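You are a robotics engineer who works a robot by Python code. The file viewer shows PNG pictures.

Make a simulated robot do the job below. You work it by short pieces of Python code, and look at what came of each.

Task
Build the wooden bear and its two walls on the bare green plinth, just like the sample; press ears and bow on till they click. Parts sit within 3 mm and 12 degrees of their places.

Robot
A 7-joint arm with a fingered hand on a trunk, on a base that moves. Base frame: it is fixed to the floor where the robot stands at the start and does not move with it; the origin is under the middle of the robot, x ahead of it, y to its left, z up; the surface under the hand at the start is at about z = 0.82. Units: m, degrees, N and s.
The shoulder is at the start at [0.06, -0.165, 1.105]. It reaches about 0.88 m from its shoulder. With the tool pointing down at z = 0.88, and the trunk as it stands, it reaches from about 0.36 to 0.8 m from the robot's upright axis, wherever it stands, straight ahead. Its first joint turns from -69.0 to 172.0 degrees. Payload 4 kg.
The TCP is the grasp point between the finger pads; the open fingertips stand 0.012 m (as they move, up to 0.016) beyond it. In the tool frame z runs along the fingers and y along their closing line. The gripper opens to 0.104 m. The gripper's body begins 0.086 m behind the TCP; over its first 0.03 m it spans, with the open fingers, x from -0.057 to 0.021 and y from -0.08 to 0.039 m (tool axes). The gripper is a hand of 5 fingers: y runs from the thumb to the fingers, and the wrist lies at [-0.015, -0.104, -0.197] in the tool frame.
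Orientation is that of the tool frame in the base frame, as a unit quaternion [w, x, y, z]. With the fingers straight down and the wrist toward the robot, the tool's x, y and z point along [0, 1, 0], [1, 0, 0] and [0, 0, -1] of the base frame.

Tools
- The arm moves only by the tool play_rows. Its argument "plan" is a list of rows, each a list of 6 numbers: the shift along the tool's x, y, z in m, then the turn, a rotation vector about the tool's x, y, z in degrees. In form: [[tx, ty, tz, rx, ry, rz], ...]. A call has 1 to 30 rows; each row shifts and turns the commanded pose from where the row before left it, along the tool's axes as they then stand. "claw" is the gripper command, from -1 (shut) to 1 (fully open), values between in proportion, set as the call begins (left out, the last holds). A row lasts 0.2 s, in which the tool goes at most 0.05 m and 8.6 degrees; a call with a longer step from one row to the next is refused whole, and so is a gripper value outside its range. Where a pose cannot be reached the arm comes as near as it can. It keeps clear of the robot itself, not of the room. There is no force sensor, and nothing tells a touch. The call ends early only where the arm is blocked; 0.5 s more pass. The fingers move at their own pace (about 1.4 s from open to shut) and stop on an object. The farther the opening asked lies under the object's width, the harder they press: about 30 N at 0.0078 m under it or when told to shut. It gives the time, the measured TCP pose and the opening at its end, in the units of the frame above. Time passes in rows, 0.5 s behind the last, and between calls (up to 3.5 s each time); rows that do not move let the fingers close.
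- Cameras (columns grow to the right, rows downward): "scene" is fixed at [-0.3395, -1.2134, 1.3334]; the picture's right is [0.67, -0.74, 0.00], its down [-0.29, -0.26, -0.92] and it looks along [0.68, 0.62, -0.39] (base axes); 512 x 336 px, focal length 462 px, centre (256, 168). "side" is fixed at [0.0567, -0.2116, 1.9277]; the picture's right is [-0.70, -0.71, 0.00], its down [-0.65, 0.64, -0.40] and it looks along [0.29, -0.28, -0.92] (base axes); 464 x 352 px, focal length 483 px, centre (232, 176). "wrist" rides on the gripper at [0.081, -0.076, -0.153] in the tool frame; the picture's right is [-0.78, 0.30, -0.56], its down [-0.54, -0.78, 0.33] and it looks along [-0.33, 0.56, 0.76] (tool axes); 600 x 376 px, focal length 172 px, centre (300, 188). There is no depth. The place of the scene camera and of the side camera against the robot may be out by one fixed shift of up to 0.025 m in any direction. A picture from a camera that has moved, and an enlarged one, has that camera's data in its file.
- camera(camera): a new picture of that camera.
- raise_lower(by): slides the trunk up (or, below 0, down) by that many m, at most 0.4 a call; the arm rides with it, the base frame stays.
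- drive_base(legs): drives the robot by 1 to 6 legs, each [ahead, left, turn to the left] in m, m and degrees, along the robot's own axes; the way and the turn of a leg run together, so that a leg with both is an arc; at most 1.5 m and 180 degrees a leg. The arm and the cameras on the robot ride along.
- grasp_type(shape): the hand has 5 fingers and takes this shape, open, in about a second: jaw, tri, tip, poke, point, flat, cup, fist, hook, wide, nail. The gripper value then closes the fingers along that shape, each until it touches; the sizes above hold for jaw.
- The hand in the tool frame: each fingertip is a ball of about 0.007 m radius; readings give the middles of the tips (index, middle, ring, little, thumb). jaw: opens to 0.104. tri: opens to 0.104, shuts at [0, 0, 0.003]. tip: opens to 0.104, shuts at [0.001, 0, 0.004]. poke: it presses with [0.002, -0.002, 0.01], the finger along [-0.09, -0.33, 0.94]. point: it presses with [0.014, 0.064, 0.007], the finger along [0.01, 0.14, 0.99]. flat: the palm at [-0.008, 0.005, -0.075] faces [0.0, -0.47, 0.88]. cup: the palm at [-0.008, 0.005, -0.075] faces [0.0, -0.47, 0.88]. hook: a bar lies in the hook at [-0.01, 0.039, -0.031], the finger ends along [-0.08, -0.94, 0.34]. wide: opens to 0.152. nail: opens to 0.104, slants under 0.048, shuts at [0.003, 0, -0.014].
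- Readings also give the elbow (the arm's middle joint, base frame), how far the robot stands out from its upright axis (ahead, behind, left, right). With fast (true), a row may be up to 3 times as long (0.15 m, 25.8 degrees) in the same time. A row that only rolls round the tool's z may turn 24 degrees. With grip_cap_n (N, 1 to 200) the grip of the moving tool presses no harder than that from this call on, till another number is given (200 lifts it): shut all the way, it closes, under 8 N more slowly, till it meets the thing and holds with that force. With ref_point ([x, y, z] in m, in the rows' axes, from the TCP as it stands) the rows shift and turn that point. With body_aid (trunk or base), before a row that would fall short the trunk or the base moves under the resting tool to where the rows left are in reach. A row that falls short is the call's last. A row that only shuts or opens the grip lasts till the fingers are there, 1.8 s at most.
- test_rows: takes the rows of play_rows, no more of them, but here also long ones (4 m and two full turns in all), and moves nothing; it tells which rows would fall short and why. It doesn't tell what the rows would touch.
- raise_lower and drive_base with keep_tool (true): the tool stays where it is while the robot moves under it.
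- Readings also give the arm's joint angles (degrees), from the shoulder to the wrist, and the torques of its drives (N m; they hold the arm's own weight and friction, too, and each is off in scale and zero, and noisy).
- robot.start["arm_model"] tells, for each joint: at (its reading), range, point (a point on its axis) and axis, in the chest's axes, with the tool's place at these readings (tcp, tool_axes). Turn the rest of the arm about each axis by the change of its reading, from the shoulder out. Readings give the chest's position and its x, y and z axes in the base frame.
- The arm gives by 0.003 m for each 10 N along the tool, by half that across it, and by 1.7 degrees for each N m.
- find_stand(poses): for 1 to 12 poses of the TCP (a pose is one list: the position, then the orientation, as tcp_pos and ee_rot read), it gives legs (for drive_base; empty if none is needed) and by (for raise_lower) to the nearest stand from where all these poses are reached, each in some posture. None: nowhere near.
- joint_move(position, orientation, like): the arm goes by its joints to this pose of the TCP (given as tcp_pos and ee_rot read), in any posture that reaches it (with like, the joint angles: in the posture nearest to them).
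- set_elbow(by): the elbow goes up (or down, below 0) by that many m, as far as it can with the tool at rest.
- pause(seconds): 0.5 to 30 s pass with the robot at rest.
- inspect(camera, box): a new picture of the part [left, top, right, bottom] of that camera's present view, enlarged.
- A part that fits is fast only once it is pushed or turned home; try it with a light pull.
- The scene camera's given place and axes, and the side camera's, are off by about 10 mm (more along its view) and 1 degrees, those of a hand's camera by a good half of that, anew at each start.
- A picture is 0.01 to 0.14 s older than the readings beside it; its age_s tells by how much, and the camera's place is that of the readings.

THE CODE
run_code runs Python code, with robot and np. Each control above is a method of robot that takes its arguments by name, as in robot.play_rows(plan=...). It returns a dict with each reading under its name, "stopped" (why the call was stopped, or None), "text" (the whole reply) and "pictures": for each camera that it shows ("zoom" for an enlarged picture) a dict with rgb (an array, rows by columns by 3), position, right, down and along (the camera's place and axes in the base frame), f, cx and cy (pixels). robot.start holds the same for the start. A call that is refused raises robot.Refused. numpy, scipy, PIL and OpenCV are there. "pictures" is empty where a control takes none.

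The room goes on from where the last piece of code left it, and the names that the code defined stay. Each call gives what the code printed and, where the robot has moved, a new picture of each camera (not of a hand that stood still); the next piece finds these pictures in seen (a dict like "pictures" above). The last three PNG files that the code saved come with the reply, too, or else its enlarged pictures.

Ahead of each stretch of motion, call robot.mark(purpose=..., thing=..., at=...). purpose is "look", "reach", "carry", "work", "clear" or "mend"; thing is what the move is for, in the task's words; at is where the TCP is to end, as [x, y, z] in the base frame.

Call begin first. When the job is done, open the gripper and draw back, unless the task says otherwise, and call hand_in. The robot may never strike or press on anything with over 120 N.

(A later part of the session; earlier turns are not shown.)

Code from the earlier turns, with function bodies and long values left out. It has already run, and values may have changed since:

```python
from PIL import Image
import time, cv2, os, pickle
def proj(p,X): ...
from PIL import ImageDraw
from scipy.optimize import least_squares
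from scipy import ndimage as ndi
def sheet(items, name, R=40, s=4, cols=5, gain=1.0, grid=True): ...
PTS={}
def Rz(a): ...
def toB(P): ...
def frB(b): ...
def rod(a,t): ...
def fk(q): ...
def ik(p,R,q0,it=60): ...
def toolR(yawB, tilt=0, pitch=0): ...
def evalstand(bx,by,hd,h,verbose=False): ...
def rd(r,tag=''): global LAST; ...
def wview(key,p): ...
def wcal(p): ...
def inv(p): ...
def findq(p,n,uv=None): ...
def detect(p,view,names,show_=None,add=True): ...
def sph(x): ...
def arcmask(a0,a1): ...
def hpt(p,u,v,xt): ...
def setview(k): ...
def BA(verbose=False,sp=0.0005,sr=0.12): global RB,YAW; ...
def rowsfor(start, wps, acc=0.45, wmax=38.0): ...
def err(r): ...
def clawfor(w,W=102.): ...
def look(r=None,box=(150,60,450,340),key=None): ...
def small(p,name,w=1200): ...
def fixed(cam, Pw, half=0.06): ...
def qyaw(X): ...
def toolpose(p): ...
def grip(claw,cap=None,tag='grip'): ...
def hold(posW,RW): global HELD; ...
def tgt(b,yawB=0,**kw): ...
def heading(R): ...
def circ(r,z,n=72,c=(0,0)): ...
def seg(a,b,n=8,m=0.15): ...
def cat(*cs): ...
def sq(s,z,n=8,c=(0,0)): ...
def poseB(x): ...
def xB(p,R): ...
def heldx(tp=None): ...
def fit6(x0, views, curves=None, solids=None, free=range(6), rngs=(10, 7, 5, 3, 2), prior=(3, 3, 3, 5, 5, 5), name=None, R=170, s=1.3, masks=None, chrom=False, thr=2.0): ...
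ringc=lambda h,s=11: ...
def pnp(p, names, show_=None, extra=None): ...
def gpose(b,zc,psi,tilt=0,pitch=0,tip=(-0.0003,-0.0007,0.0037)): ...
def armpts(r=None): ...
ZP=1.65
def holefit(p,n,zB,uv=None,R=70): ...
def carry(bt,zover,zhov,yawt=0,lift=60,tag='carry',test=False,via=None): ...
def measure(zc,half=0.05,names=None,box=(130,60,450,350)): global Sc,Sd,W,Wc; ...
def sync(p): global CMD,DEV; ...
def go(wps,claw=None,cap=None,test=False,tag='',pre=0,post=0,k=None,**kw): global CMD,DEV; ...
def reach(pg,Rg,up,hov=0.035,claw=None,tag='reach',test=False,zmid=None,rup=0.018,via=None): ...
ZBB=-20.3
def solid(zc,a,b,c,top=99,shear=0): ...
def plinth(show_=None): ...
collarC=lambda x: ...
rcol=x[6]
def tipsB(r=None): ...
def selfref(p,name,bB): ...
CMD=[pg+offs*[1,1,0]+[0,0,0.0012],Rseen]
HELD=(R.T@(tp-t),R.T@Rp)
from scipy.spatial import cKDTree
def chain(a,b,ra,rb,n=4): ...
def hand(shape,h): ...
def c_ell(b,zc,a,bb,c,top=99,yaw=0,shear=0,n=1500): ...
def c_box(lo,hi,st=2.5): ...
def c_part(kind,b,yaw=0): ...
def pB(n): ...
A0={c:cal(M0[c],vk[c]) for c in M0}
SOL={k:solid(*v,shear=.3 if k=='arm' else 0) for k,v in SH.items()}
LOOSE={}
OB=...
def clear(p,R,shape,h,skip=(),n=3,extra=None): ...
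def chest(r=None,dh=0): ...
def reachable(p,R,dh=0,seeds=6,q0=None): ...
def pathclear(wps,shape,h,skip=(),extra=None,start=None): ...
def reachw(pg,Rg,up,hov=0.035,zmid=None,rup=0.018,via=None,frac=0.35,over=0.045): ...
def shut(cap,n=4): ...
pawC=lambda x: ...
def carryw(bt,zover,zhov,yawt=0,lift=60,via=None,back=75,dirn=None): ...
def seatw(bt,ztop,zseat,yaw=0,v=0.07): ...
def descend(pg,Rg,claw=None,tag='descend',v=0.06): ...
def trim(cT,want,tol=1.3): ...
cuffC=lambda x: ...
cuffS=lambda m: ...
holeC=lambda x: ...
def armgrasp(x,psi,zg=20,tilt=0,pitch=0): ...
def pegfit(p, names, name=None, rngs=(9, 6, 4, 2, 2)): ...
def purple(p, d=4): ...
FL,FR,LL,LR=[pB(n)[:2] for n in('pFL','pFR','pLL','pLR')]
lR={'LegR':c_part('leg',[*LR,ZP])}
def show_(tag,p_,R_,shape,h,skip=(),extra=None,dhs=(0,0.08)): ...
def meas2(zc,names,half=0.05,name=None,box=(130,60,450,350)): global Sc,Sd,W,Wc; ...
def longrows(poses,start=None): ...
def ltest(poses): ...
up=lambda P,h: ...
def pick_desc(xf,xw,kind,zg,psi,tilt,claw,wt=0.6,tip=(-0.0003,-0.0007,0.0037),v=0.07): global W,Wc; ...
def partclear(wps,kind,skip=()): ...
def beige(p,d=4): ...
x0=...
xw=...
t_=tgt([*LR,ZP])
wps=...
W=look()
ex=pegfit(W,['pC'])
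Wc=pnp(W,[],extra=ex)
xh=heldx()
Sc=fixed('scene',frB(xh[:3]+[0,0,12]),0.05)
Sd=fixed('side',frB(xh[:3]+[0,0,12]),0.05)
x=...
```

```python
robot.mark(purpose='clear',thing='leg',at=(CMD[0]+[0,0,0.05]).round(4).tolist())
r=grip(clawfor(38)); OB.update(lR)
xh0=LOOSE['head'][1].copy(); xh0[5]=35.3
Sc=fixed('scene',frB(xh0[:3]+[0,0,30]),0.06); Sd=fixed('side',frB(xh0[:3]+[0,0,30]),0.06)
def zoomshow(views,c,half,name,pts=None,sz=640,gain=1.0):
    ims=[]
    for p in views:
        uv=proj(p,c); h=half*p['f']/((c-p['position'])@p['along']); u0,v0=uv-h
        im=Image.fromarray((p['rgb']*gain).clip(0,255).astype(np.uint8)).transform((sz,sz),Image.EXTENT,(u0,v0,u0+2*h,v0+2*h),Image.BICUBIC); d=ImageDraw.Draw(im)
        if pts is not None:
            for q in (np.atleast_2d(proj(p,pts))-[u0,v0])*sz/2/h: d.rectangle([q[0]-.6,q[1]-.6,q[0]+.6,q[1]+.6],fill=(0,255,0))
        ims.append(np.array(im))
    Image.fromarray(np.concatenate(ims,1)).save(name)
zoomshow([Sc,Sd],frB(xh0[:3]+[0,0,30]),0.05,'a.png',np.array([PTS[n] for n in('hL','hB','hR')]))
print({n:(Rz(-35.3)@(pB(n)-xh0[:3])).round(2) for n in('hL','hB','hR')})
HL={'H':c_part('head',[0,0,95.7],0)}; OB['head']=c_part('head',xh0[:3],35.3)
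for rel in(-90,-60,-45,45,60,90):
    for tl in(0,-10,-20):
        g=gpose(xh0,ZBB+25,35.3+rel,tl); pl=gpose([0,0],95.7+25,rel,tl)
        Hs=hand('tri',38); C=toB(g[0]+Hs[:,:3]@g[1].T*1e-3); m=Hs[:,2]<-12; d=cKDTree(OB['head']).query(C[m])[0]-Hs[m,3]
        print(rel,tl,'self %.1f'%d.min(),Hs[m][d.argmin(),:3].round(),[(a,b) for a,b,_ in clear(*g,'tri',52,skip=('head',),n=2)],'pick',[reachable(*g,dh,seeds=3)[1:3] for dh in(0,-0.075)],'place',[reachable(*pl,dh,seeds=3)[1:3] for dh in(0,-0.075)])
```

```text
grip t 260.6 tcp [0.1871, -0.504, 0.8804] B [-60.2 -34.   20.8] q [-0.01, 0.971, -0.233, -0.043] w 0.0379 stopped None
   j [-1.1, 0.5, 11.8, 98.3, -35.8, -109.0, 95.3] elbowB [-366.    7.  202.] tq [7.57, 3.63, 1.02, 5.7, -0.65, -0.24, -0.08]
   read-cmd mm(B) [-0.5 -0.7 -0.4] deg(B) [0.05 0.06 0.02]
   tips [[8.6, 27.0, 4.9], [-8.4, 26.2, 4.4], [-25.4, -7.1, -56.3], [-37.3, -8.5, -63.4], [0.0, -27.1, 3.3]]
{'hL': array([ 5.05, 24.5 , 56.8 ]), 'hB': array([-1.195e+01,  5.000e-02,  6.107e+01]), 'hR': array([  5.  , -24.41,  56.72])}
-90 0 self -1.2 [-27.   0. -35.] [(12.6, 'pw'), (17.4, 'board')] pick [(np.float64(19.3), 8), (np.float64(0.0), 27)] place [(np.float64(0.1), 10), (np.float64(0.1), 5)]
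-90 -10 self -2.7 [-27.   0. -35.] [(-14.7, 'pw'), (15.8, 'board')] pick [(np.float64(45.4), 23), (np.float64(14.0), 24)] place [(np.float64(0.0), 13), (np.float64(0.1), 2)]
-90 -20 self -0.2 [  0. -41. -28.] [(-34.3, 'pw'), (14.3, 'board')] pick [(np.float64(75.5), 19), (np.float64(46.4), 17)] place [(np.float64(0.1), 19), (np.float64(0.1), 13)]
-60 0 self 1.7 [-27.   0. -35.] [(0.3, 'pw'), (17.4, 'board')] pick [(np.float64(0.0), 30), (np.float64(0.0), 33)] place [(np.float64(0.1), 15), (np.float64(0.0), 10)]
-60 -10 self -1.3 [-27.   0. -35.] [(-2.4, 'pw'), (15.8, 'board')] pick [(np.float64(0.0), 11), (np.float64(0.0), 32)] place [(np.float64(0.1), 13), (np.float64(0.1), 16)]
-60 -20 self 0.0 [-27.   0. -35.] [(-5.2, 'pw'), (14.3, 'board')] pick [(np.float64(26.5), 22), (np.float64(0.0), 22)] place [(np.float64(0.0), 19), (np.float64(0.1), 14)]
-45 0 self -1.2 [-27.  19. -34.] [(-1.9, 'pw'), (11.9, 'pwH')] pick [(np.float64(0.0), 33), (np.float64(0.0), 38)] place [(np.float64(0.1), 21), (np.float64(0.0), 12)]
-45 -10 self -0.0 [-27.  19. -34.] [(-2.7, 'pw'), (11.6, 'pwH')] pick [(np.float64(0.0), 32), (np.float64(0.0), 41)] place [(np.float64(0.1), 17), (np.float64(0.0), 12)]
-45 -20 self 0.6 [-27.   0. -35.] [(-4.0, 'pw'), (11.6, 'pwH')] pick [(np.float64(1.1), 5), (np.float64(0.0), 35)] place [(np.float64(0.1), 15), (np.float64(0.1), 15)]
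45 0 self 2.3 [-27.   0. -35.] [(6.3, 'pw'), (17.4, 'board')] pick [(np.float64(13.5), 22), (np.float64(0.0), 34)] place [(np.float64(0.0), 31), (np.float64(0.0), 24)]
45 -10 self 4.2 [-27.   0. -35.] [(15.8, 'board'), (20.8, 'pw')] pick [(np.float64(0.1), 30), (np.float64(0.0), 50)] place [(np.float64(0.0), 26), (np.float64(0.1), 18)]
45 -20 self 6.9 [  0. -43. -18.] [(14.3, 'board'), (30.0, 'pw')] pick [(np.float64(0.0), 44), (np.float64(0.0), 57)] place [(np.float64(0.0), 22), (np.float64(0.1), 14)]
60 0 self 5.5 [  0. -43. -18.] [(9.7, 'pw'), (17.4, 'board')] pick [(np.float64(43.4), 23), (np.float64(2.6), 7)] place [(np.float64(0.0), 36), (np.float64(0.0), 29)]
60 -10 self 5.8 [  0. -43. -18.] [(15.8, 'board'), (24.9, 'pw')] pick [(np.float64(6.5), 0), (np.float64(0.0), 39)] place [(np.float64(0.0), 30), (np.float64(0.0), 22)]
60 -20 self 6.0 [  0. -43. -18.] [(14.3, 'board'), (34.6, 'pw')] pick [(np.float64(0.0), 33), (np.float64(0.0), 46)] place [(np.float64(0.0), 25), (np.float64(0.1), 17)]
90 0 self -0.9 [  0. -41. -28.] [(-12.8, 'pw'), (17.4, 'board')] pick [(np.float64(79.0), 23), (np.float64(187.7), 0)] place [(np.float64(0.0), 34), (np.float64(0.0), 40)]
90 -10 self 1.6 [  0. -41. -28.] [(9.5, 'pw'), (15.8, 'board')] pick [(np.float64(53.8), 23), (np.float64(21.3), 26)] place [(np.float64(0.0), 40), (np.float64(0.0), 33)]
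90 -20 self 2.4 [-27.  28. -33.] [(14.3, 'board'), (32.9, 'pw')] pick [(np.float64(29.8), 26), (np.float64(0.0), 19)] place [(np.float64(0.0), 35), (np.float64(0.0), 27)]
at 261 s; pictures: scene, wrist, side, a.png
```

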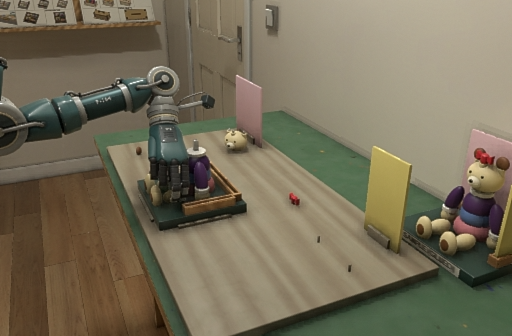

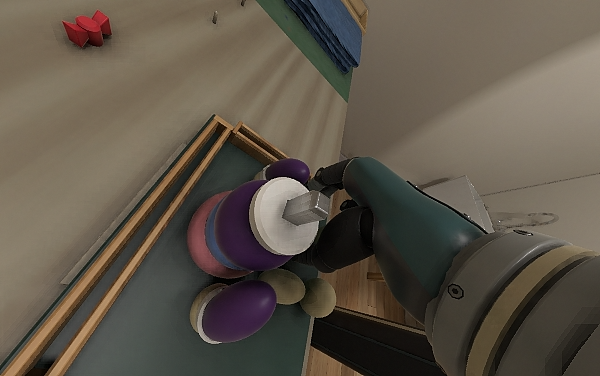

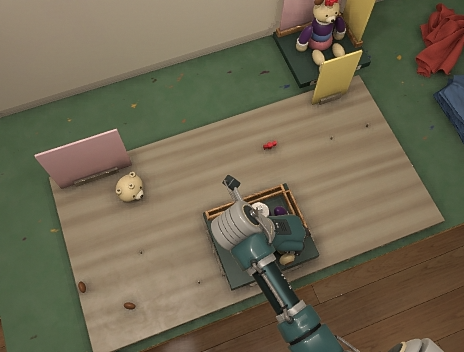

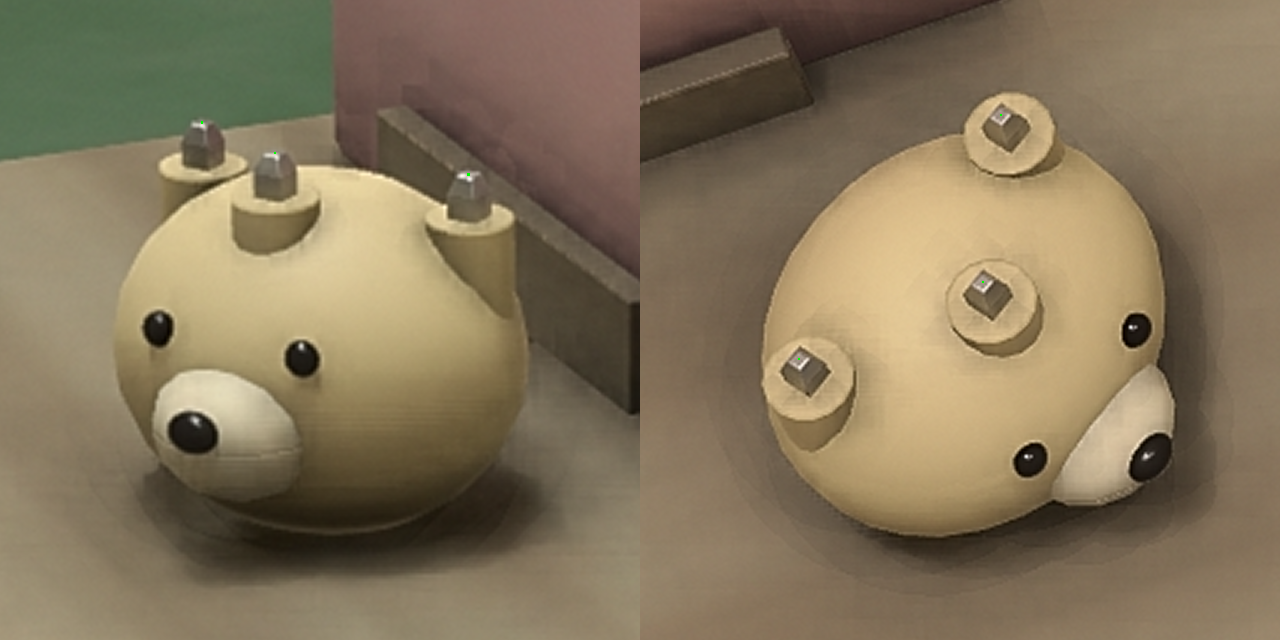

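```python
xh0=fit6(xh0,[Sc,Sd],solids=[SOL['head']],free=[0,1],name='a.png',rngs=(5,3,2,2))
pg,Rg=gpose(xh0,ZBB+25,35.3+58,-20)
wps=[dict(p=CMD[0]+[0,0,0.035],r=0.012),dict(p=frB([-72,-25,110]),R=toolR(-75,-4),r=0.03),dict(p=frB([-55,35,165]),R=toolR(-30,-6),r=0.05),dict(p=frB([70,170,150]),R=toolR(45,-14),r=0.07),dict(p=pg+[0,0,0.09],R=Rg,r=0.03),dict(p=pg+[0,0,0.052],v=0.1)]
pathclear(wps,'tri',27); pathclear(wps[2:],'tri',50,start=[wps[1]['p'],wps[1]['R']]); r=go(wps,test=True)
pl=gpose([0,0],95.7+25,58,-20)
ltest([(w['p'],w.get('R',CMD[1] if i==0 else Rg)) for i,w in enumerate(wps)]+[(pg,Rg),up((pg,Rg),0.15),up(pl,0.05),pl]);
```

```text
fit [191.22, 244.13, -20.3, 0.0, 0.0, 35.3] sd [0.07, 0.06] inl [(76, 88), (72, 83)]
   path [('LegR', (2.4, np.float64(0.0))), ('slotS', (5.0, np.float64(0.0))), ('plinth', (7.5, np.float64(0.0))), ('head', (9.4, np.float64(29.0))), ('FootR', (10.3, np.float64(0.0)))]
   path [('pC', (19.2, np.float64(5.6))), ('head', (19.7, np.float64(26.0))), ('body', (34.3, np.float64(4.4))), ('pw', (34.4, np.float64(25.0))), ('ArmR', (37.9, np.float64(2.7)))]
29 rows: every row is in reach
   every row is in reach
at 261 s; pictures: scene, wrist, side, a.png
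```

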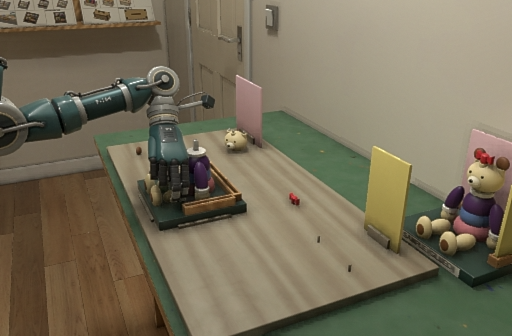

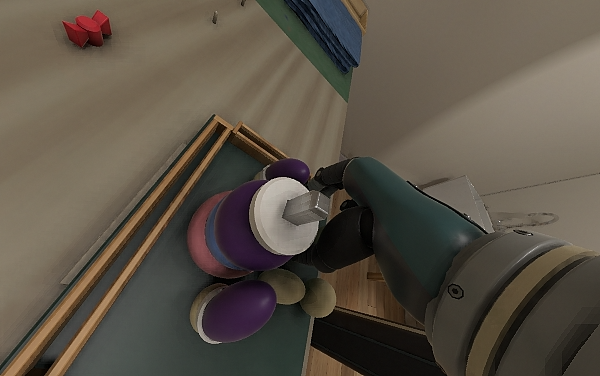

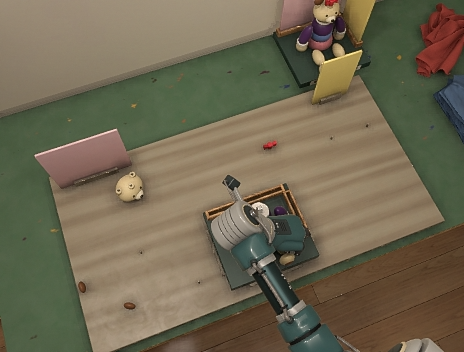

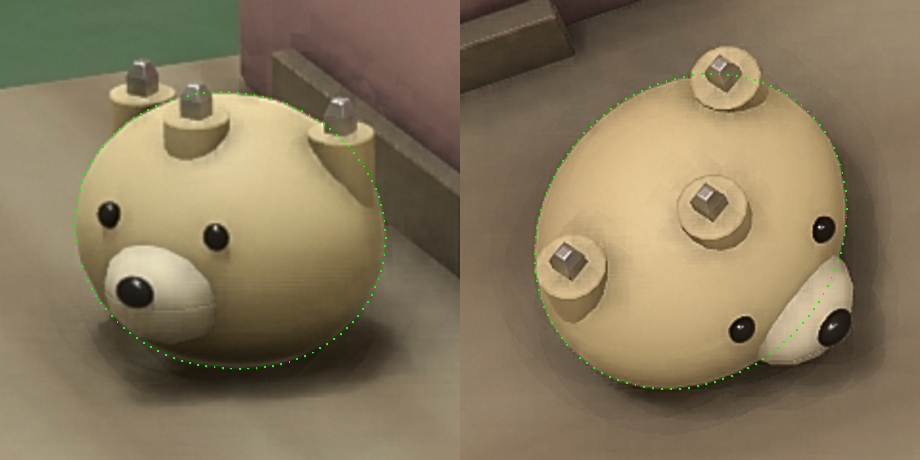

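```python
wps[-2]=dict(p=pg+[0,0,0.105],R=Rg,r=0.025); wps[-1]=dict(p=pg+[0,0,0.07],v=0.1)
robot.mark(purpose='reach',thing='head',at=pg.round(4).tolist())
r=go(wps,tag='to head')
W=look(); Wc=pnp(W,[]); sync(Wc)
HPG={'hL':(5.0,24.5,56.8),'hR':(5.0,-24.5,56.8),'hB':(-12.0,0,61.07)}
headC=lambda x:cat(circ(7,49.8,24,(5,24.5)),circ(7,49.8,24,(5,-24.5)),circ(7,54.07,24,(-12,0)))
xw=fit6(xh0,[Wc],solids=[SOL['head']],free=[0,1],name='a.png')
Sc=fixed('scene',frB([*LR,14]),0.05); Sd=fixed('side',frB([*LR,14]),0.05)
x=fit6([*LR,ZP,0,0,0],[Sc,Sd],solids=[SOL['leg']],name='b.png',prior=(1,1,2,1,2,4),rngs=(5,3,2,2))
P,A=armpts(); print([toB(q).round() for q in P])
```

```text
to head (29 rows) t 266.9 tcp [0.529, -0.3471, 0.9371] B [193.4 243.8  77.5] q [0.168, 0.171, 0.97, -0.028] w 0.0376 stopped None
   j [40.4, 25.1, -33.8, 55.9, 67.9, -52.8, -77.2] elbowB [-129.  -29.  310.] tq [18.27, 4.72, 5.19, 4.53, 0.42, 0.58, -0.04]
   read-cmd mm(B) [ 3.7 -0.9 -0.5] deg(B) [ 0.16  0.39 -0.31]
   pnp [] shift [0. 0. 0.] [0. 0. 0.] res px None
   seen-cmd mm(B) [ 3.2  -1.31 -1.15] deg(B) [ 0.1   0.38 -0.27]
   fit [190.0, 244.05, -20.3, 0.0, 0.0, 35.3] sd [0.05, 0.06] inl [(41, 70)]
   fit [-60.25, -30.45, 1.61, 0.23, 0.56, 0.35] sd [0.07, 0.15, 0.05, 0.76, 0.28, 0.25] inl [(77, 84), (50, 51)]
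[array([-406.,   78.,  541.]), array([-379.,   14.,  541.]), array([-307.,   -3.,  471.]), array([-128.,  -25.,  313.]), array([-37.,  20., 289.]), array([143., 139., 269.]), array([156., 173., 227.])]
at 267 s; pictures: scene, wrist, side, a.png, b.png
```

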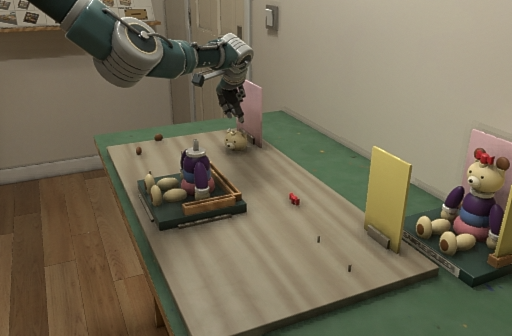

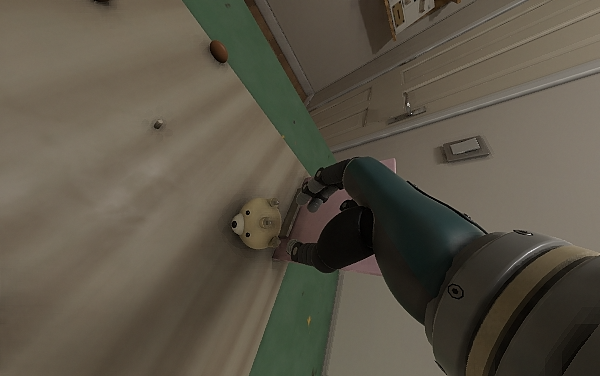

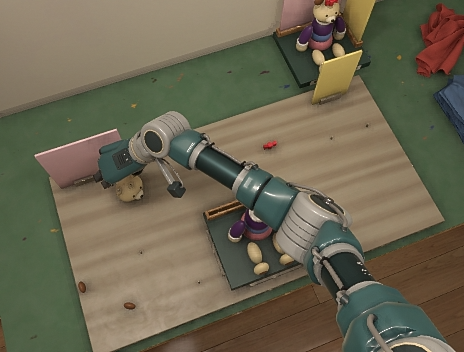

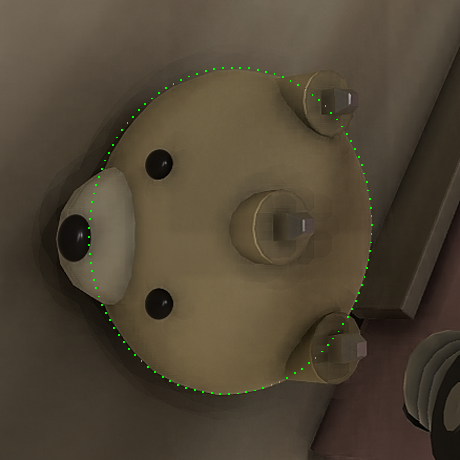

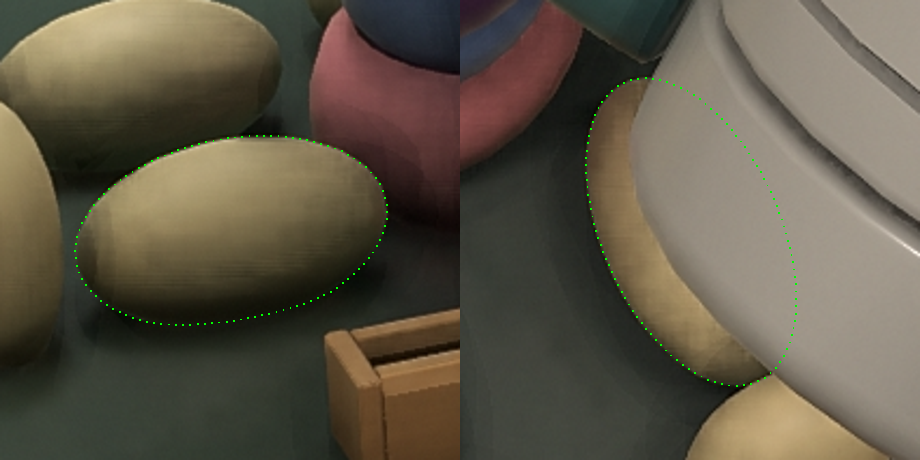

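```python
xg=xh0.copy(); xg[:2]=0.5*xw[:2]+0.5*xh0[:2]
pg,Rg=gpose(xg,ZBB+25,35.3+58,-20)
for dz in(0,0.01,0.02,0.035,0.05): print(dz,clear(pg+[0,0,dz],Rg,'tri',49,n=2))
r=go([dict(p=pg+[0,0,0.045],R=Rg,v=0.05,r=0.005),dict(p=pg+[0,0,0.010],v=0.07)],claw=clawfor(84),tag='sink')
W=look(); Wc=pnp(W,[]); sync(Wc)
xw=fit6(xg,[Wc],solids=[SOL['head']],curves=headC,free=[0,1,2],name='a.png')
print((CMD[1].T@(frB(xw[:3]+[0,0,25])-CMD[0])*1e3).round(1),(np.array(r['fingertips'])*1e3).round(1).tolist())
Sc=fixed('scene',frB(xh0[:3]+[0,0,30]),0.08); Sd=fixed('side',frB(xh0[:3]+[0,0,30]),0.08); zoomshow([Sc,Sd,W],frB(xh0[:3]+[0,0,40]),0.065,'b.png',sz=520,gain=1.4)
```

```text
0 [(7.9, 'head', [0, -49, 3]), (14.3, 'board', None)]
0.01 [(9.2, 'head', [0, -49, 3]), (24.3, 'board', None)]
0.02 [(12.4, 'head', [9, 49, 4]), (34.3, 'board', None)]
0.035 [(12.6, 'head', [9, 49, 4]), (35.0, 'pw', [-41, 0, -43])]
0.05 [(17.6, 'head', [9, 49, 4]), (35.0, 'pw', [-41, 0, -43])]
sink (6 rows) t 268.5 tcp [0.5259, -0.3464, 0.8777] B [190.3 243.3  18.1] q [0.171, 0.17, 0.97, -0.029] w 0.0879 stopped None
   j [40.3, 20.0, -32.5, 43.0, 71.1, -47.2, -89.0] elbowB [-132.    2.  305.] tq [17.46, 5.22, 4.23, 5.0, 0.42, 0.41, -0.01]
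   read-cmd mm(B) [ 1.2 -1.4  0.1] deg(B) [ 0.11  0.03 -0.2 ]
   pnp [] shift [0. 0. 0.] [0. 0. 0.] res px None
   seen-cmd mm(B) [ 0.73 -1.59  0.1 ] deg(B) [ 0.09 -0.02 -0.16]
   fit [189.94, 244.38, -20.69, 0.0, 0.0, 35.3] sd [0.1, 0.07, 0.1] inl [(37, 54), (59, 77)]
[ 4.5  1.2 13.1] [[9.1, 49.7, 4.5], [-8.1, 50.6, 3.1], [-25.4, -7.1, -56.3], [-36.5, -8.5, -62.3], [-1.6, -50.4, 3.1]]
at 268 s; pictures: scene, wrist, side, a.png, b.png
```

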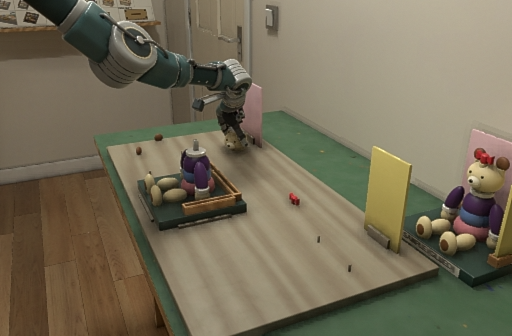

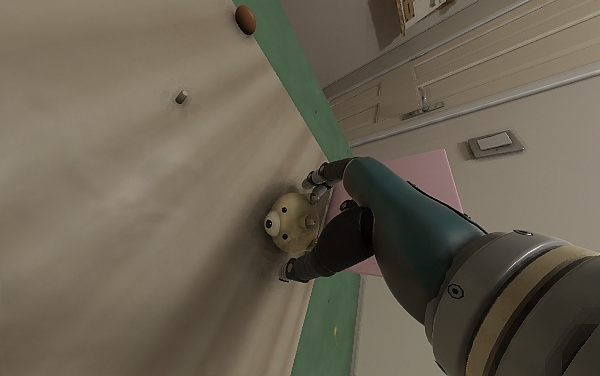

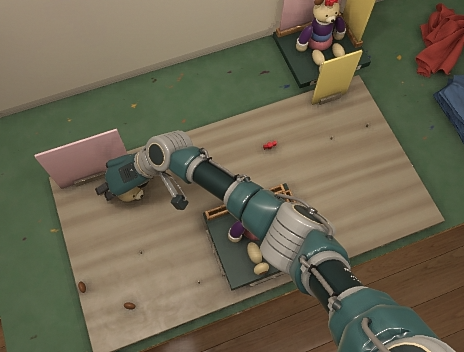

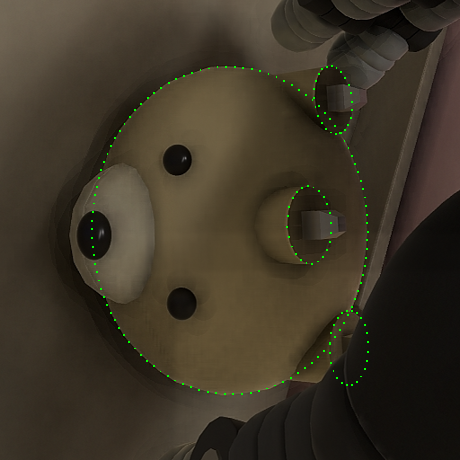

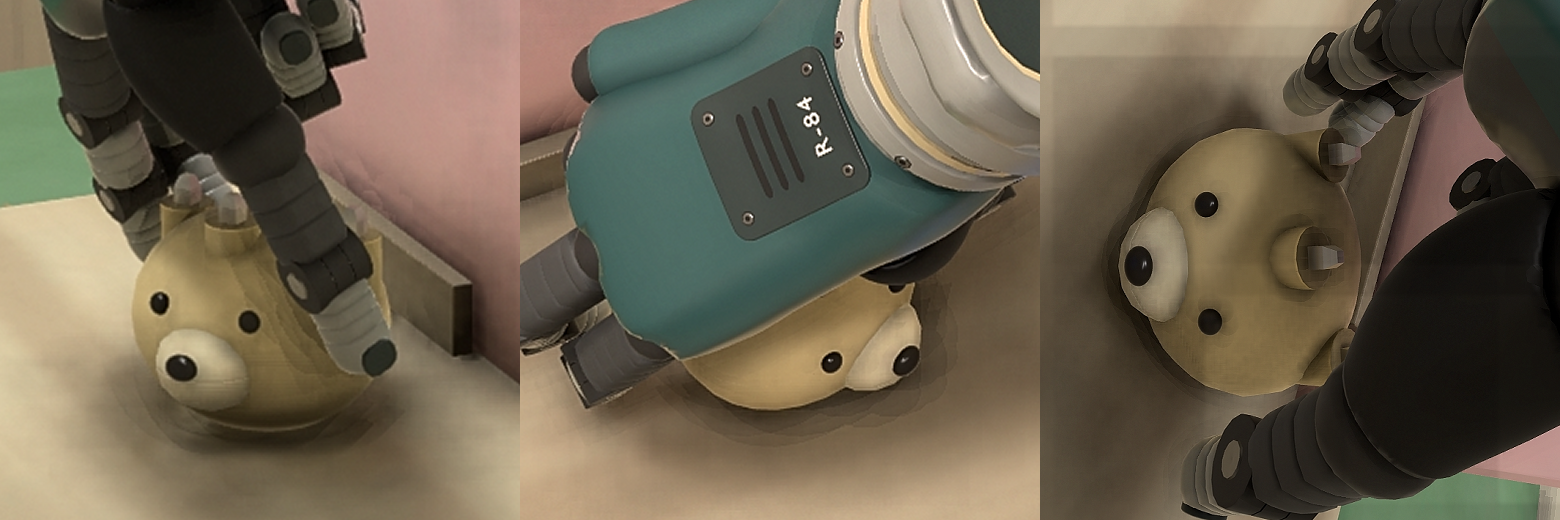

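```python
pg,Rg=gpose(xw,xw[2]+24.5,35.3+58,-20,tip=(-0.0002,-0.0002,0.0037))
r=go([dict(p=pg,R=Rg,v=0.03)],tag='last',k=0.3)
W=look(); Wc=pnp(W,[]); sync(Wc)
xw=fit6(xw,[Wc],solids=[SOL['head']],curves=headC,free=[0,1,2],name='a.png')
d=CMD[1].T@(frB(xw[:3]+[0,0,24.8])-CMD[0])*1e3-[-0.2,-0.2,3.7]; print(d.round(1))
if np.abs(d).max()<2.5:
    r=shut(12,5)
    W=look(); Wc=pnp(W,[]); sync(Wc)
    Sc=fixed('scene',frB(xh0[:3]+[0,0,30]),0.06)
    xw=fit6(xw,[Wc],solids=[SOL['head']],curves=headC,name='a.png',prior=(3,3,2,3,3,8))
    xs=fit6(np.r_[xh0[:3],xw[3:]],[Sc],solids=[SOL['head']],curves=headC,name='b.png',prior=(2,2,.5,2,2,5))
```

```text
last (3 rows) t 270.1 tcp [0.5255, -0.3438, 0.868] B [188.9 245.5   8.4] q [0.172, 0.166, 0.971, -0.028] w 0.0879 stopped None
   j [40.6, 18.9, -32.1, 40.4, 72.0, -46.8, -91.8] elbowB [-135.    7.  305.] tq [17.74, 4.89, 3.94, 4.85, 0.49, 0.25, -0.09]
   read-cmd mm(B) [0.4 1.  1.2] deg(B) [ 0.16 -0.05  0.28]
   pnp [] shift [0. 0. 0.] [0. 0. 0.] res px None
   seen-cmd mm(B) [0.04 0.69 1.45] deg(B) [ 0.11 -0.06  0.35]
   fit [190.25, 244.95, -21.48, 0.0, 0.0, 35.3] sd [0.11, 0.08, 0.1] inl [(36, 42), (46, 59)]
[ 0.4 -0.2  1.9]
shut t 272.6 tcp [0.5254, -0.3439, 0.8677] B [188.8 245.4   8.1] q [0.172, 0.165, 0.971, -0.029] w 0.0561 stopped None
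   j [40.6, 18.9, -32.1, 40.3, 72.0, -46.8, -91.8] elbowB [-135.    7.  305.] tq [18.49, 4.19, 4.38, 5.15, 0.53, 0.37, -0.05]
   read-cmd mm(B) [ 0.3  0.2 -0.5] deg(B) [-0.08 -0.02  0.03]
   tips [[8.8, 31.1, 3.8], [-8.9, 30.3, 3.9], [-0.4, -40.9, 3.6]]
   pnp [] shift [0. 0. 0.] [0. 0. 0.] res px None
   seen-cmd mm(B) [-0.02 -0.14 -0.28] deg(B) [-0.08 -0.01  0.05]
   fit [192.36, 246.25, -23.88, -1.3, 1.59, 33.78] sd [0.15, 0.17, 0.19, 0.15, 0.18, 0.25] inl [(15, 26), (20, 32)]
   fit [193.79, 243.28, -20.48, -1.57, -1.56, 34.34] sd [0.54, 1.34, 0.51, 0.36, 0.3, 0.57] inl [(31, 56), (59, 76)]
at 273 s; pictures: scene, wrist, side, a.png, b.png
```

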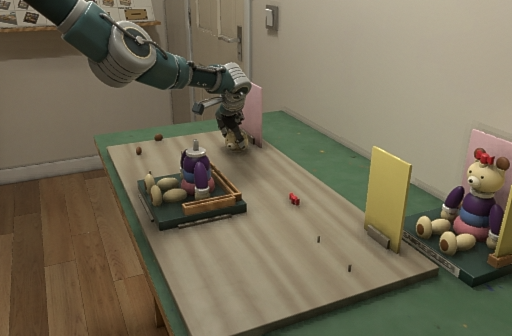

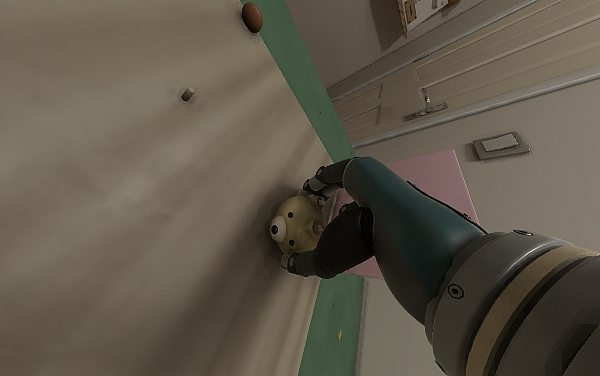

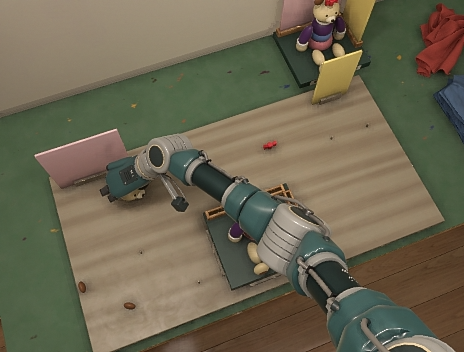

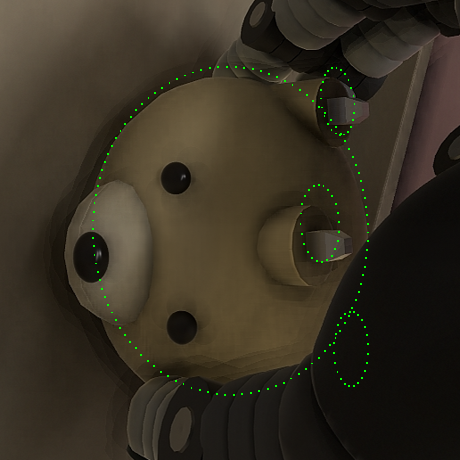

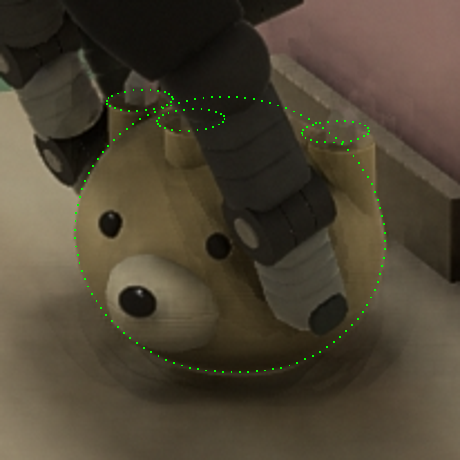

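```python
def blob(p,uv,R):
    # centre of the dark round spot nearest uv
    u,v=int(uv[0]),int(uv[1]); g=ndi.gaussian_filter(p['rgb'][v-R:v+R+1,u-R:u+R+1].astype(float)[...,0],0.8)
    th=np.percentile(g,3)+0.4*(np.percentile(g,70)-np.percentile(g,3)); m=ndi.binary_fill_holes(g<th); lab,n=ndi.label(m)
    best=None
    for i in range(1,n+1):
        yy,xx=np.nonzero(lab==i)
        if len(xx)<12 or xx.min()==0 or yy.min()==0 or xx.max()==2*R or yy.max()==2*R: continue
        hull=cv2.convexHull(np.c_[xx,yy].astype(np.int32)); M=cv2.moments(hull); c=np.array([M['m10'],M['m01']])/M['m00']; d=np.hypot(*(c-R))
        if best is None or d<best[0]: best=(d,c+[u-R+.5,v-R+.5],np.sqrt(M['m00']/np.pi))
    return None if best is None else best[1]
FACE={'eL':np.array([-25.,12,32]),'eR':np.array([-25.,-12,32]),'no':np.array([-35.,0,22])}
t0,R0h=poseB(xh0); it=[]
for k_ in FACE:
    rays=[]
    for p_ in(A0['scene'],A0['side']):
        uv=blob(p_,proj(p_,t0+R0h@FACE[k_]*1e-3),20); it.append((p_,*uv,k_,[uv])); rays.append((p_,uv))
    s_=least_squares(lambda q:np.concatenate([proj(p_,t0+R0h@q*1e-3)-uv for p_,uv in rays]),FACE[k_]); FACE[k_]=s_.x; print(k_,s_.x.round(2),s_.fun.round(2))
sheet(it,'c.png',R=24,s=4,cols=6)
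x0=xw.copy(); x0[:3]=[190.5,240.3,-21]; x0[3:]=[0,0,35.3]
def headfit(x0,views,R=(45,20,20),prior=(5,5,5,5,5,10),name=None,sil_=True):
    x0=np.array(x0,float); obs=[]
    for p_,R_ in zip(views,R):
        t,Rp=poseB(x0)
        for k_,q in FACE.items():
            X=t+Rp@q*1e-3; n_=Rp@(q-[0,0,24.8]); 
            if (p_['position']-X)@n_<0: continue
            try: uv=blob(p_,proj(p_,X),R_)
            except Exception: uv=None
            if uv is not None: obs.append((p_,k_,uv))
    def res(x):
        t,Rp=poseB(x); return np.r_[np.concatenate([(proj(p_,t+Rp@FACE[k_]*1e-3)-uv)/0.5 for p_,k_,uv in obs]),(x-x0)/np.array(prior)]
    s=least_squares(res,x0,loss='soft_l1',f_scale=2); print('   face',s.x.round(2).tolist(),[(p_['cam'],k_) for p_,k_,_ in obs],'res',np.abs(s.fun[:-6]*.5).reshape(-1,2).max(1).round(1)); return s.x
xw=headfit(x0,[Wc],R=(50,))
xw=fit6(xw,[Wc],solids=[SOL['head']],curves=headC,name='a.png',prior=(1,1,1,1,1,1),rngs=(7,5,3,2))
xs=headfit(xw,[Wc,Sc],R=(45,18))
```

```text
eL [-25.64  13.19  33.95] [-0.  0. -0. -0.]
eR [-25.63 -13.04  33.85] [-0.11  0.06 -0.01 -0.11]
Traceback (most recent call last):
  File "code154", line 17, in <module>
    uv=blob(p_,proj(p_,t0+R0h@FACE[k_]*1e-3),20); it.append((p_,*uv,k_,[uv])); rays.append((p_,uv))
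                                                            ^^^^^^^^^^^^^^^^
TypeError: Value after * must be an iterable, not NoneType
at 273 s; pictures: none, as the robot has not moved
```

```python
rays=[]; FACE['no']=np.array([-34.,0,24])
for p_ in(A0['scene'],A0['side']):
    uv=blob(p_,proj(p_,t0+R0h@FACE['no']*1e-3),18); print(uv)
    if uv is not None: rays.append((p_,uv))
s_=least_squares(lambda q:np.r_[np.concatenate([proj(p_,t0+R0h@q*1e-3)-uv for p_,uv in rays]),q[1]/0.05],FACE['no']); FACE['no']=s_.x; print(s_.x.round(2),s_.fun.round(2))
def headfit(x0,views,R=(45,20,20),prior=(5,5,5,5,5,10)):
    x0=np.array(x0,float); obs=[]
    for p_,R_ in zip(views,R):
        t,Rp=poseB(x0)
        for k_,q in FACE.items():
            X=t+Rp@q*1e-3; n_=Rp@(q-[0,0,24.8])
            if (p_['position']-X)@n_<0: continue
            try: uv=blob(p_,proj(p_,X),R_)
            except Exception: uv=None
            if uv is not None: obs.append((p_,k_,uv))
    def res(x):
        t,Rp=poseB(x); return np.r_[np.concatenate([(proj(p_,t+Rp@FACE[k_]*1e-3)-uv)/0.5 for p_,k_,uv in obs]),(x-x0)/np.array(prior)]
    s=least_squares(res,x0,loss='soft_l1',f_scale=2); print('   face',s.x.round(2).tolist(),[(p_['cam'],k_) for p_,k_,_ in obs],'res',np.abs(s.fun[:-6]*.5).reshape(-1,2).max(1).round(1)); return s.x
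x0=np.array([190.5,240.3,-21,0,0,35.3])
xw=headfit(x0,[Wc],R=(50,))
xw=fit6(xw,[Wc],solids=[SOL['head']],curves=headC,name='a.png',prior=(1,1,1,1,1,1),rngs=(7,5,3,2))
xs=headfit(xw,[Wc,Sc],R=(45,18))
```

```text
[832.54828227 515.74326834]
None
[-36.54  -0.    22.71] [ 0.  0. -0.]
   face [191.12, 241.47, -21.68, -0.25, 0.31, 35.98] [('wrist', 'eL'), ('wrist', 'eR'), ('wrist', 'no')] res [0.4 0.3 0.4]
   fit [190.93, 242.03, -21.5, 0.41, 0.23, 36.41] sd [0.1, 0.1, 0.11, 0.09, 0.11, 0.15] inl [(31, 44), (43, 52)]
   face [190.66, 242.24, -21.77, 0.47, 0.95, 36.83] [('wrist', 'eL'), ('wrist', 'eR'), ('wrist', 'no'), ('scene', 'eL'), ('scene', 'no')] res [0.4 0.2 0.8 2.5 2.3]
at 273 s; pictures: a.png
```

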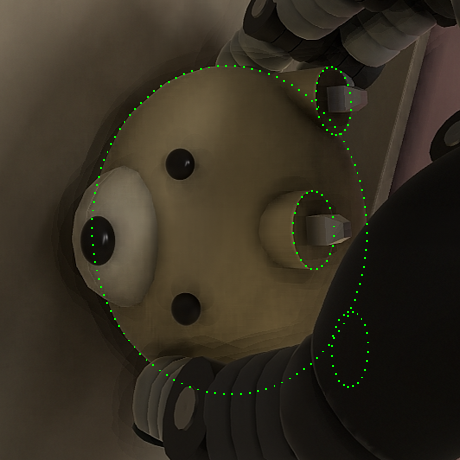

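```python
hold(*poseB(xw)); OB.pop('head',None); b0=heldx()
wps=[dict(p=CMD[0]+[0,0,0.006],v=0.035,r=0.002),dict(p=CMD[0]+[-0.003,0,0.07],r=0.04),tgt([110,145,135],22,r=0.06),tgt([25,33,139],3,r=0.03),tgt([0,0,136],0,r=0.008,v=0.12),tgt([0,0,127.5],0,v=0.05)]
pathclear(wps,'tri',36); partclear(wps,'head'); r=go(wps,test=True)
t_=tgt([0,0,95.7]); print(clear(t_['p'],t_['R'],'tri',41,skip=('pC',),n=3),clear(t_['p'],t_['R'],'tri',50,skip=('pC',)))
robot.mark(purpose='carry',thing='head',at=t_['p'].round(4).tolist())
if 'every row' in r['text']:
    r=go(wps,tag='carry head',post=1)
    W=look(box=(100,40,450,376)); Wc=pnp(W,[]); sync(Wc); xh=heldx(); print(xh.round(2))
    Sc=fixed('scene',frB(xh[:3]+[0,0,25]),0.07); Sd=fixed('side',frB(xh[:3]+[0,0,25]),0.07)
    x=fit6(xh,[Wc],solids=[SOL['head']],curves=headC,name='a.png',prior=(2,2,2,2,2,3))
    zoomshow([Sc,Sd,W],frB(xh[:3]+[0,0,15]),0.06,'b.png',sz=520,gain=1.3); small(W,'c.png',900)
```

```text
path [('board', (14.7, np.float64(0.0))), ('pw', (35.6, np.float64(0.0))), ('pC', (36.1, np.float64(13.0))), ('pwH', (43.7, np.float64(0.0))), ('body', (50.8, np.float64(13.0)))]
   part [('pC', (8.5, 13.0)), ('pwH', (30.0, 1.0)), ('body', (31.8, 13.0)), ('pw', (35.4, 1.0)), ('ArmL', (48.5, 13.0))]
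13 rows: every row is in reach
[(24.2, 'body', [0, -41, 3]), (33.2, 'ArmL', [9, 41, 4]), (33.3, 'ArmR', [0, -41, 3])] [(29.7, 'body', [0, -50, 3]), (33.9, 'ArmR', [0, -50, 3]), (36.5, 'ArmL', [9, 50, 4])]
carry head (14 rows) t 276.4 tcp [0.2598, -0.4918, 1.0147] B [  1.9   5.6 155.1] q [0.154, 0.461, 0.87, -0.085] w 0.0559 stopped None
   j [-27.5, 61.5, 4.1, 124.5, 37.0, -46.5, -5.1] elbowB [-316. -284.  389.] tq [5.54, 11.86, 7.37, 3.72, -0.24, 0.91, -0.14]
   read-cmd mm(B) [ 2.1  1.5 -2.2] deg(B) [ 0.06 -0.01 -0.22]
   pnp [] shift [0. 0. 0.] [0. 0. 0.] res px None
   seen-cmd mm(B) [ 1.12  1.18 -1.45] deg(B) [-0.05 -0.   -0.12]
[ 1.1100e+00  1.1500e+00  1.2605e+02 -5.0000e-02  0.0000e+00 -1.2000e-01]
   fit [2.24, 0.76, 125.31, 0.2, -0.27, 0.98] sd [0.2, 0.1, 0.15, 0.13, 0.1, 0.19] inl [(36, 45), (35, 49)]
at 276 s; pictures: scene, wrist, side, a.png, b.png, c.png
```

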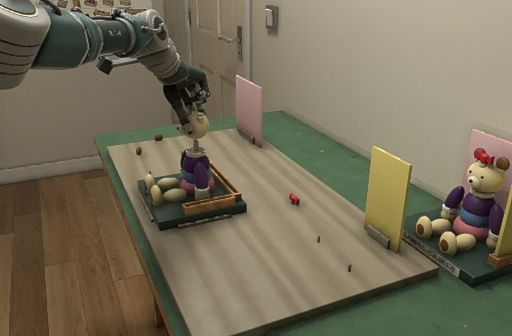

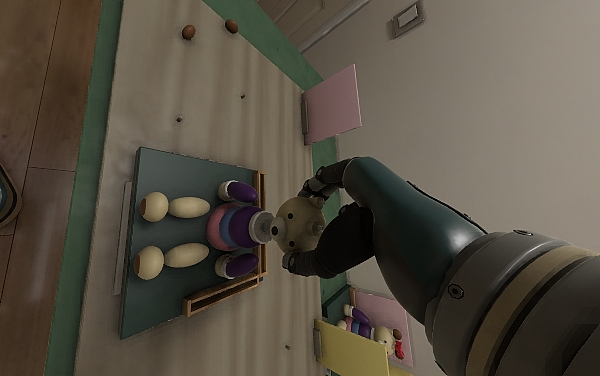

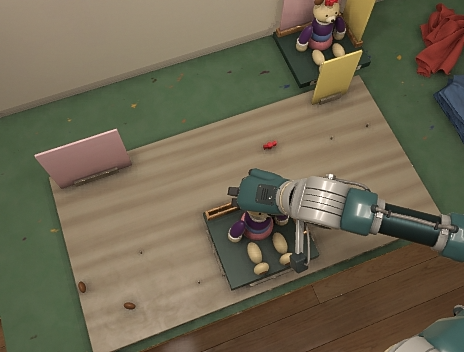

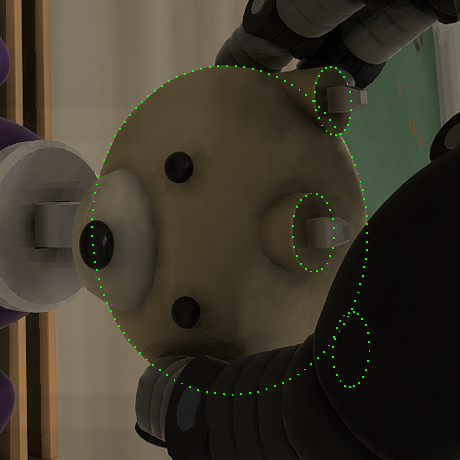

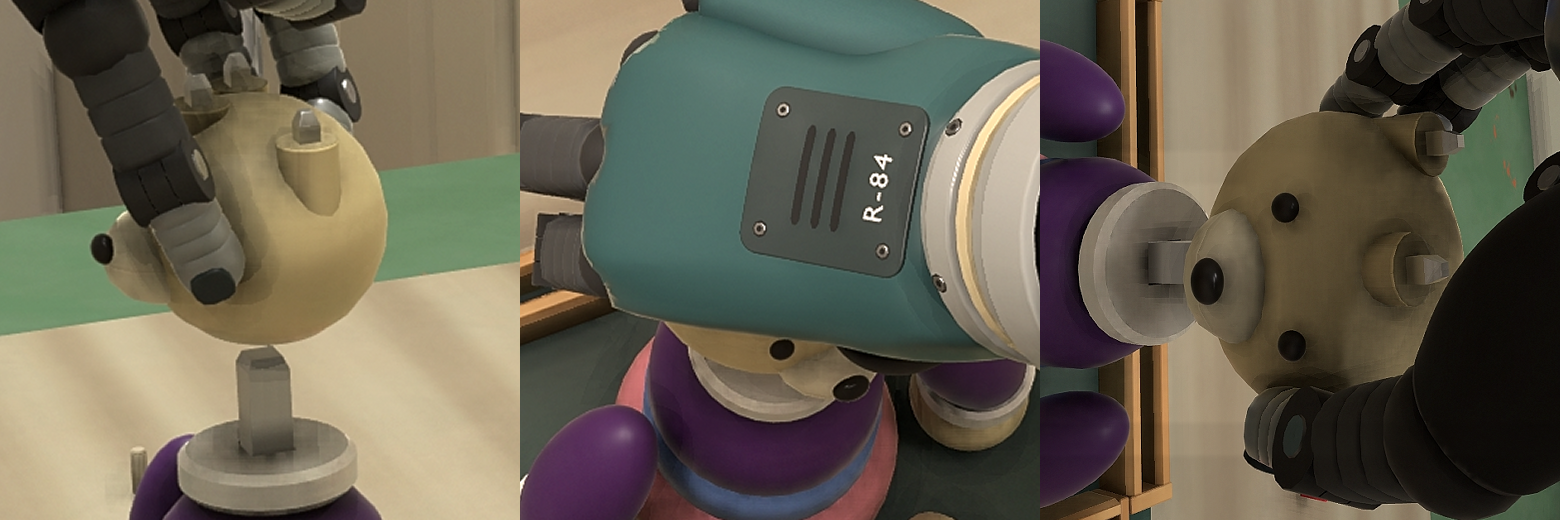

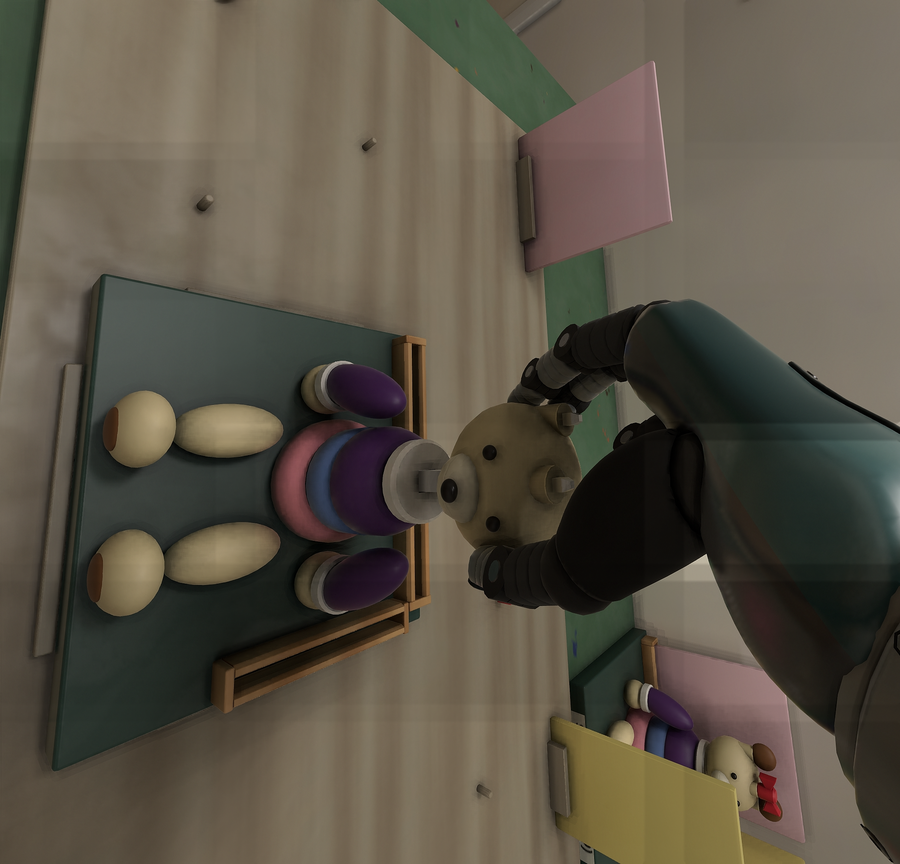

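```python
xs=fit6(x,[Sc],solids=[SOL['head']],curves=headC,name='a.png',prior=(2,.3,2,.5,1,1),rngs=(7,5,3,2))
xf_=headfit(x,[Sd,Sc],R=(22,18),prior=(3,3,3,.5,.5,.5))
xw2=headfit(x,[Wc],R=(50,),prior=(3,3,3,1,1,1))
xc=fit6([0,0,85.7,0,0,0,rcol],[Wc],curves=lambda x:circ(x[6],10.0),free=[0,1],name='b.png')
xc2=fit6([0,0,85.7,0,0,0,rcol],[Sc,Sd],curves=lambda x:circ(x[6],10.0),free=[0,1,2],name='c.png',rngs=(4,3,2))
for nm_,k_,b_ in(('FL','foot',[-99.02,30.47]),('FR','foot',[-99.62,-29.61]),('LL','leg',[-60.48,30.2]),('LR','leg',[-60.25,-30.45])):
    y=fit6([*b_,ZP,0,0,0],[Wc],solids=[SOL[k_]],free=[0,1]); print(nm_,(y[:2]-b_).round(2))
```

```text
fit [4.35, 10.76, 123.07, 0.76, -0.74, 1.06] sd [0.35, 1.06, 0.36, 0.14, 0.23, 0.3] inl [(40, 60), (64, 74)]
   face [0.61, 0.03, 126.91, 0.3, -0.15, 0.77] [('side', 'eL'), ('scene', 'no')] res [0.3 0.3]
   face [1.44, 0.47, 126.46, -0.17, -0.63, 0.85] [('wrist', 'eL'), ('wrist', 'eR'), ('wrist', 'no')] res [0.6 0.7 0.9]
   fit [-0.13, 0.66, 85.7, 0.0, 0.0, 0.0, 18.96] sd [0.03, 0.03] inl [(58, 61)]
   fit [-0.08, -0.15, 85.78, 0.0, 0.0, 0.0, 18.96] sd [0.07, 0.09, 0.05] inl [(63, 68), (23, 30)]
   fit [-99.05, 31.28, 1.65, 0.0, 0.0, 0.0] sd [0.03, 0.03] inl [(65, 76)]
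FL [-0.03  0.81]
   fit [-99.69, -28.78, 1.65, 0.0, 0.0, 0.0] sd [0.02, 0.02] inl [(67, 79)]
FR [-0.07  0.83]
   fit [-60.7, 31.11, 1.65, 0.0, 0.0, 0.0] sd [0.04, 0.02] inl [(82, 84)]
LL [-0.22  0.91]
   fit [-60.37, -29.64, 1.65, 0.0, 0.0, 0.0] sd [0.05, 0.02] inl [(85, 89)]
LR [-0.12  0.81]
at 276 s; pictures: a.png, b.png, c.png
```

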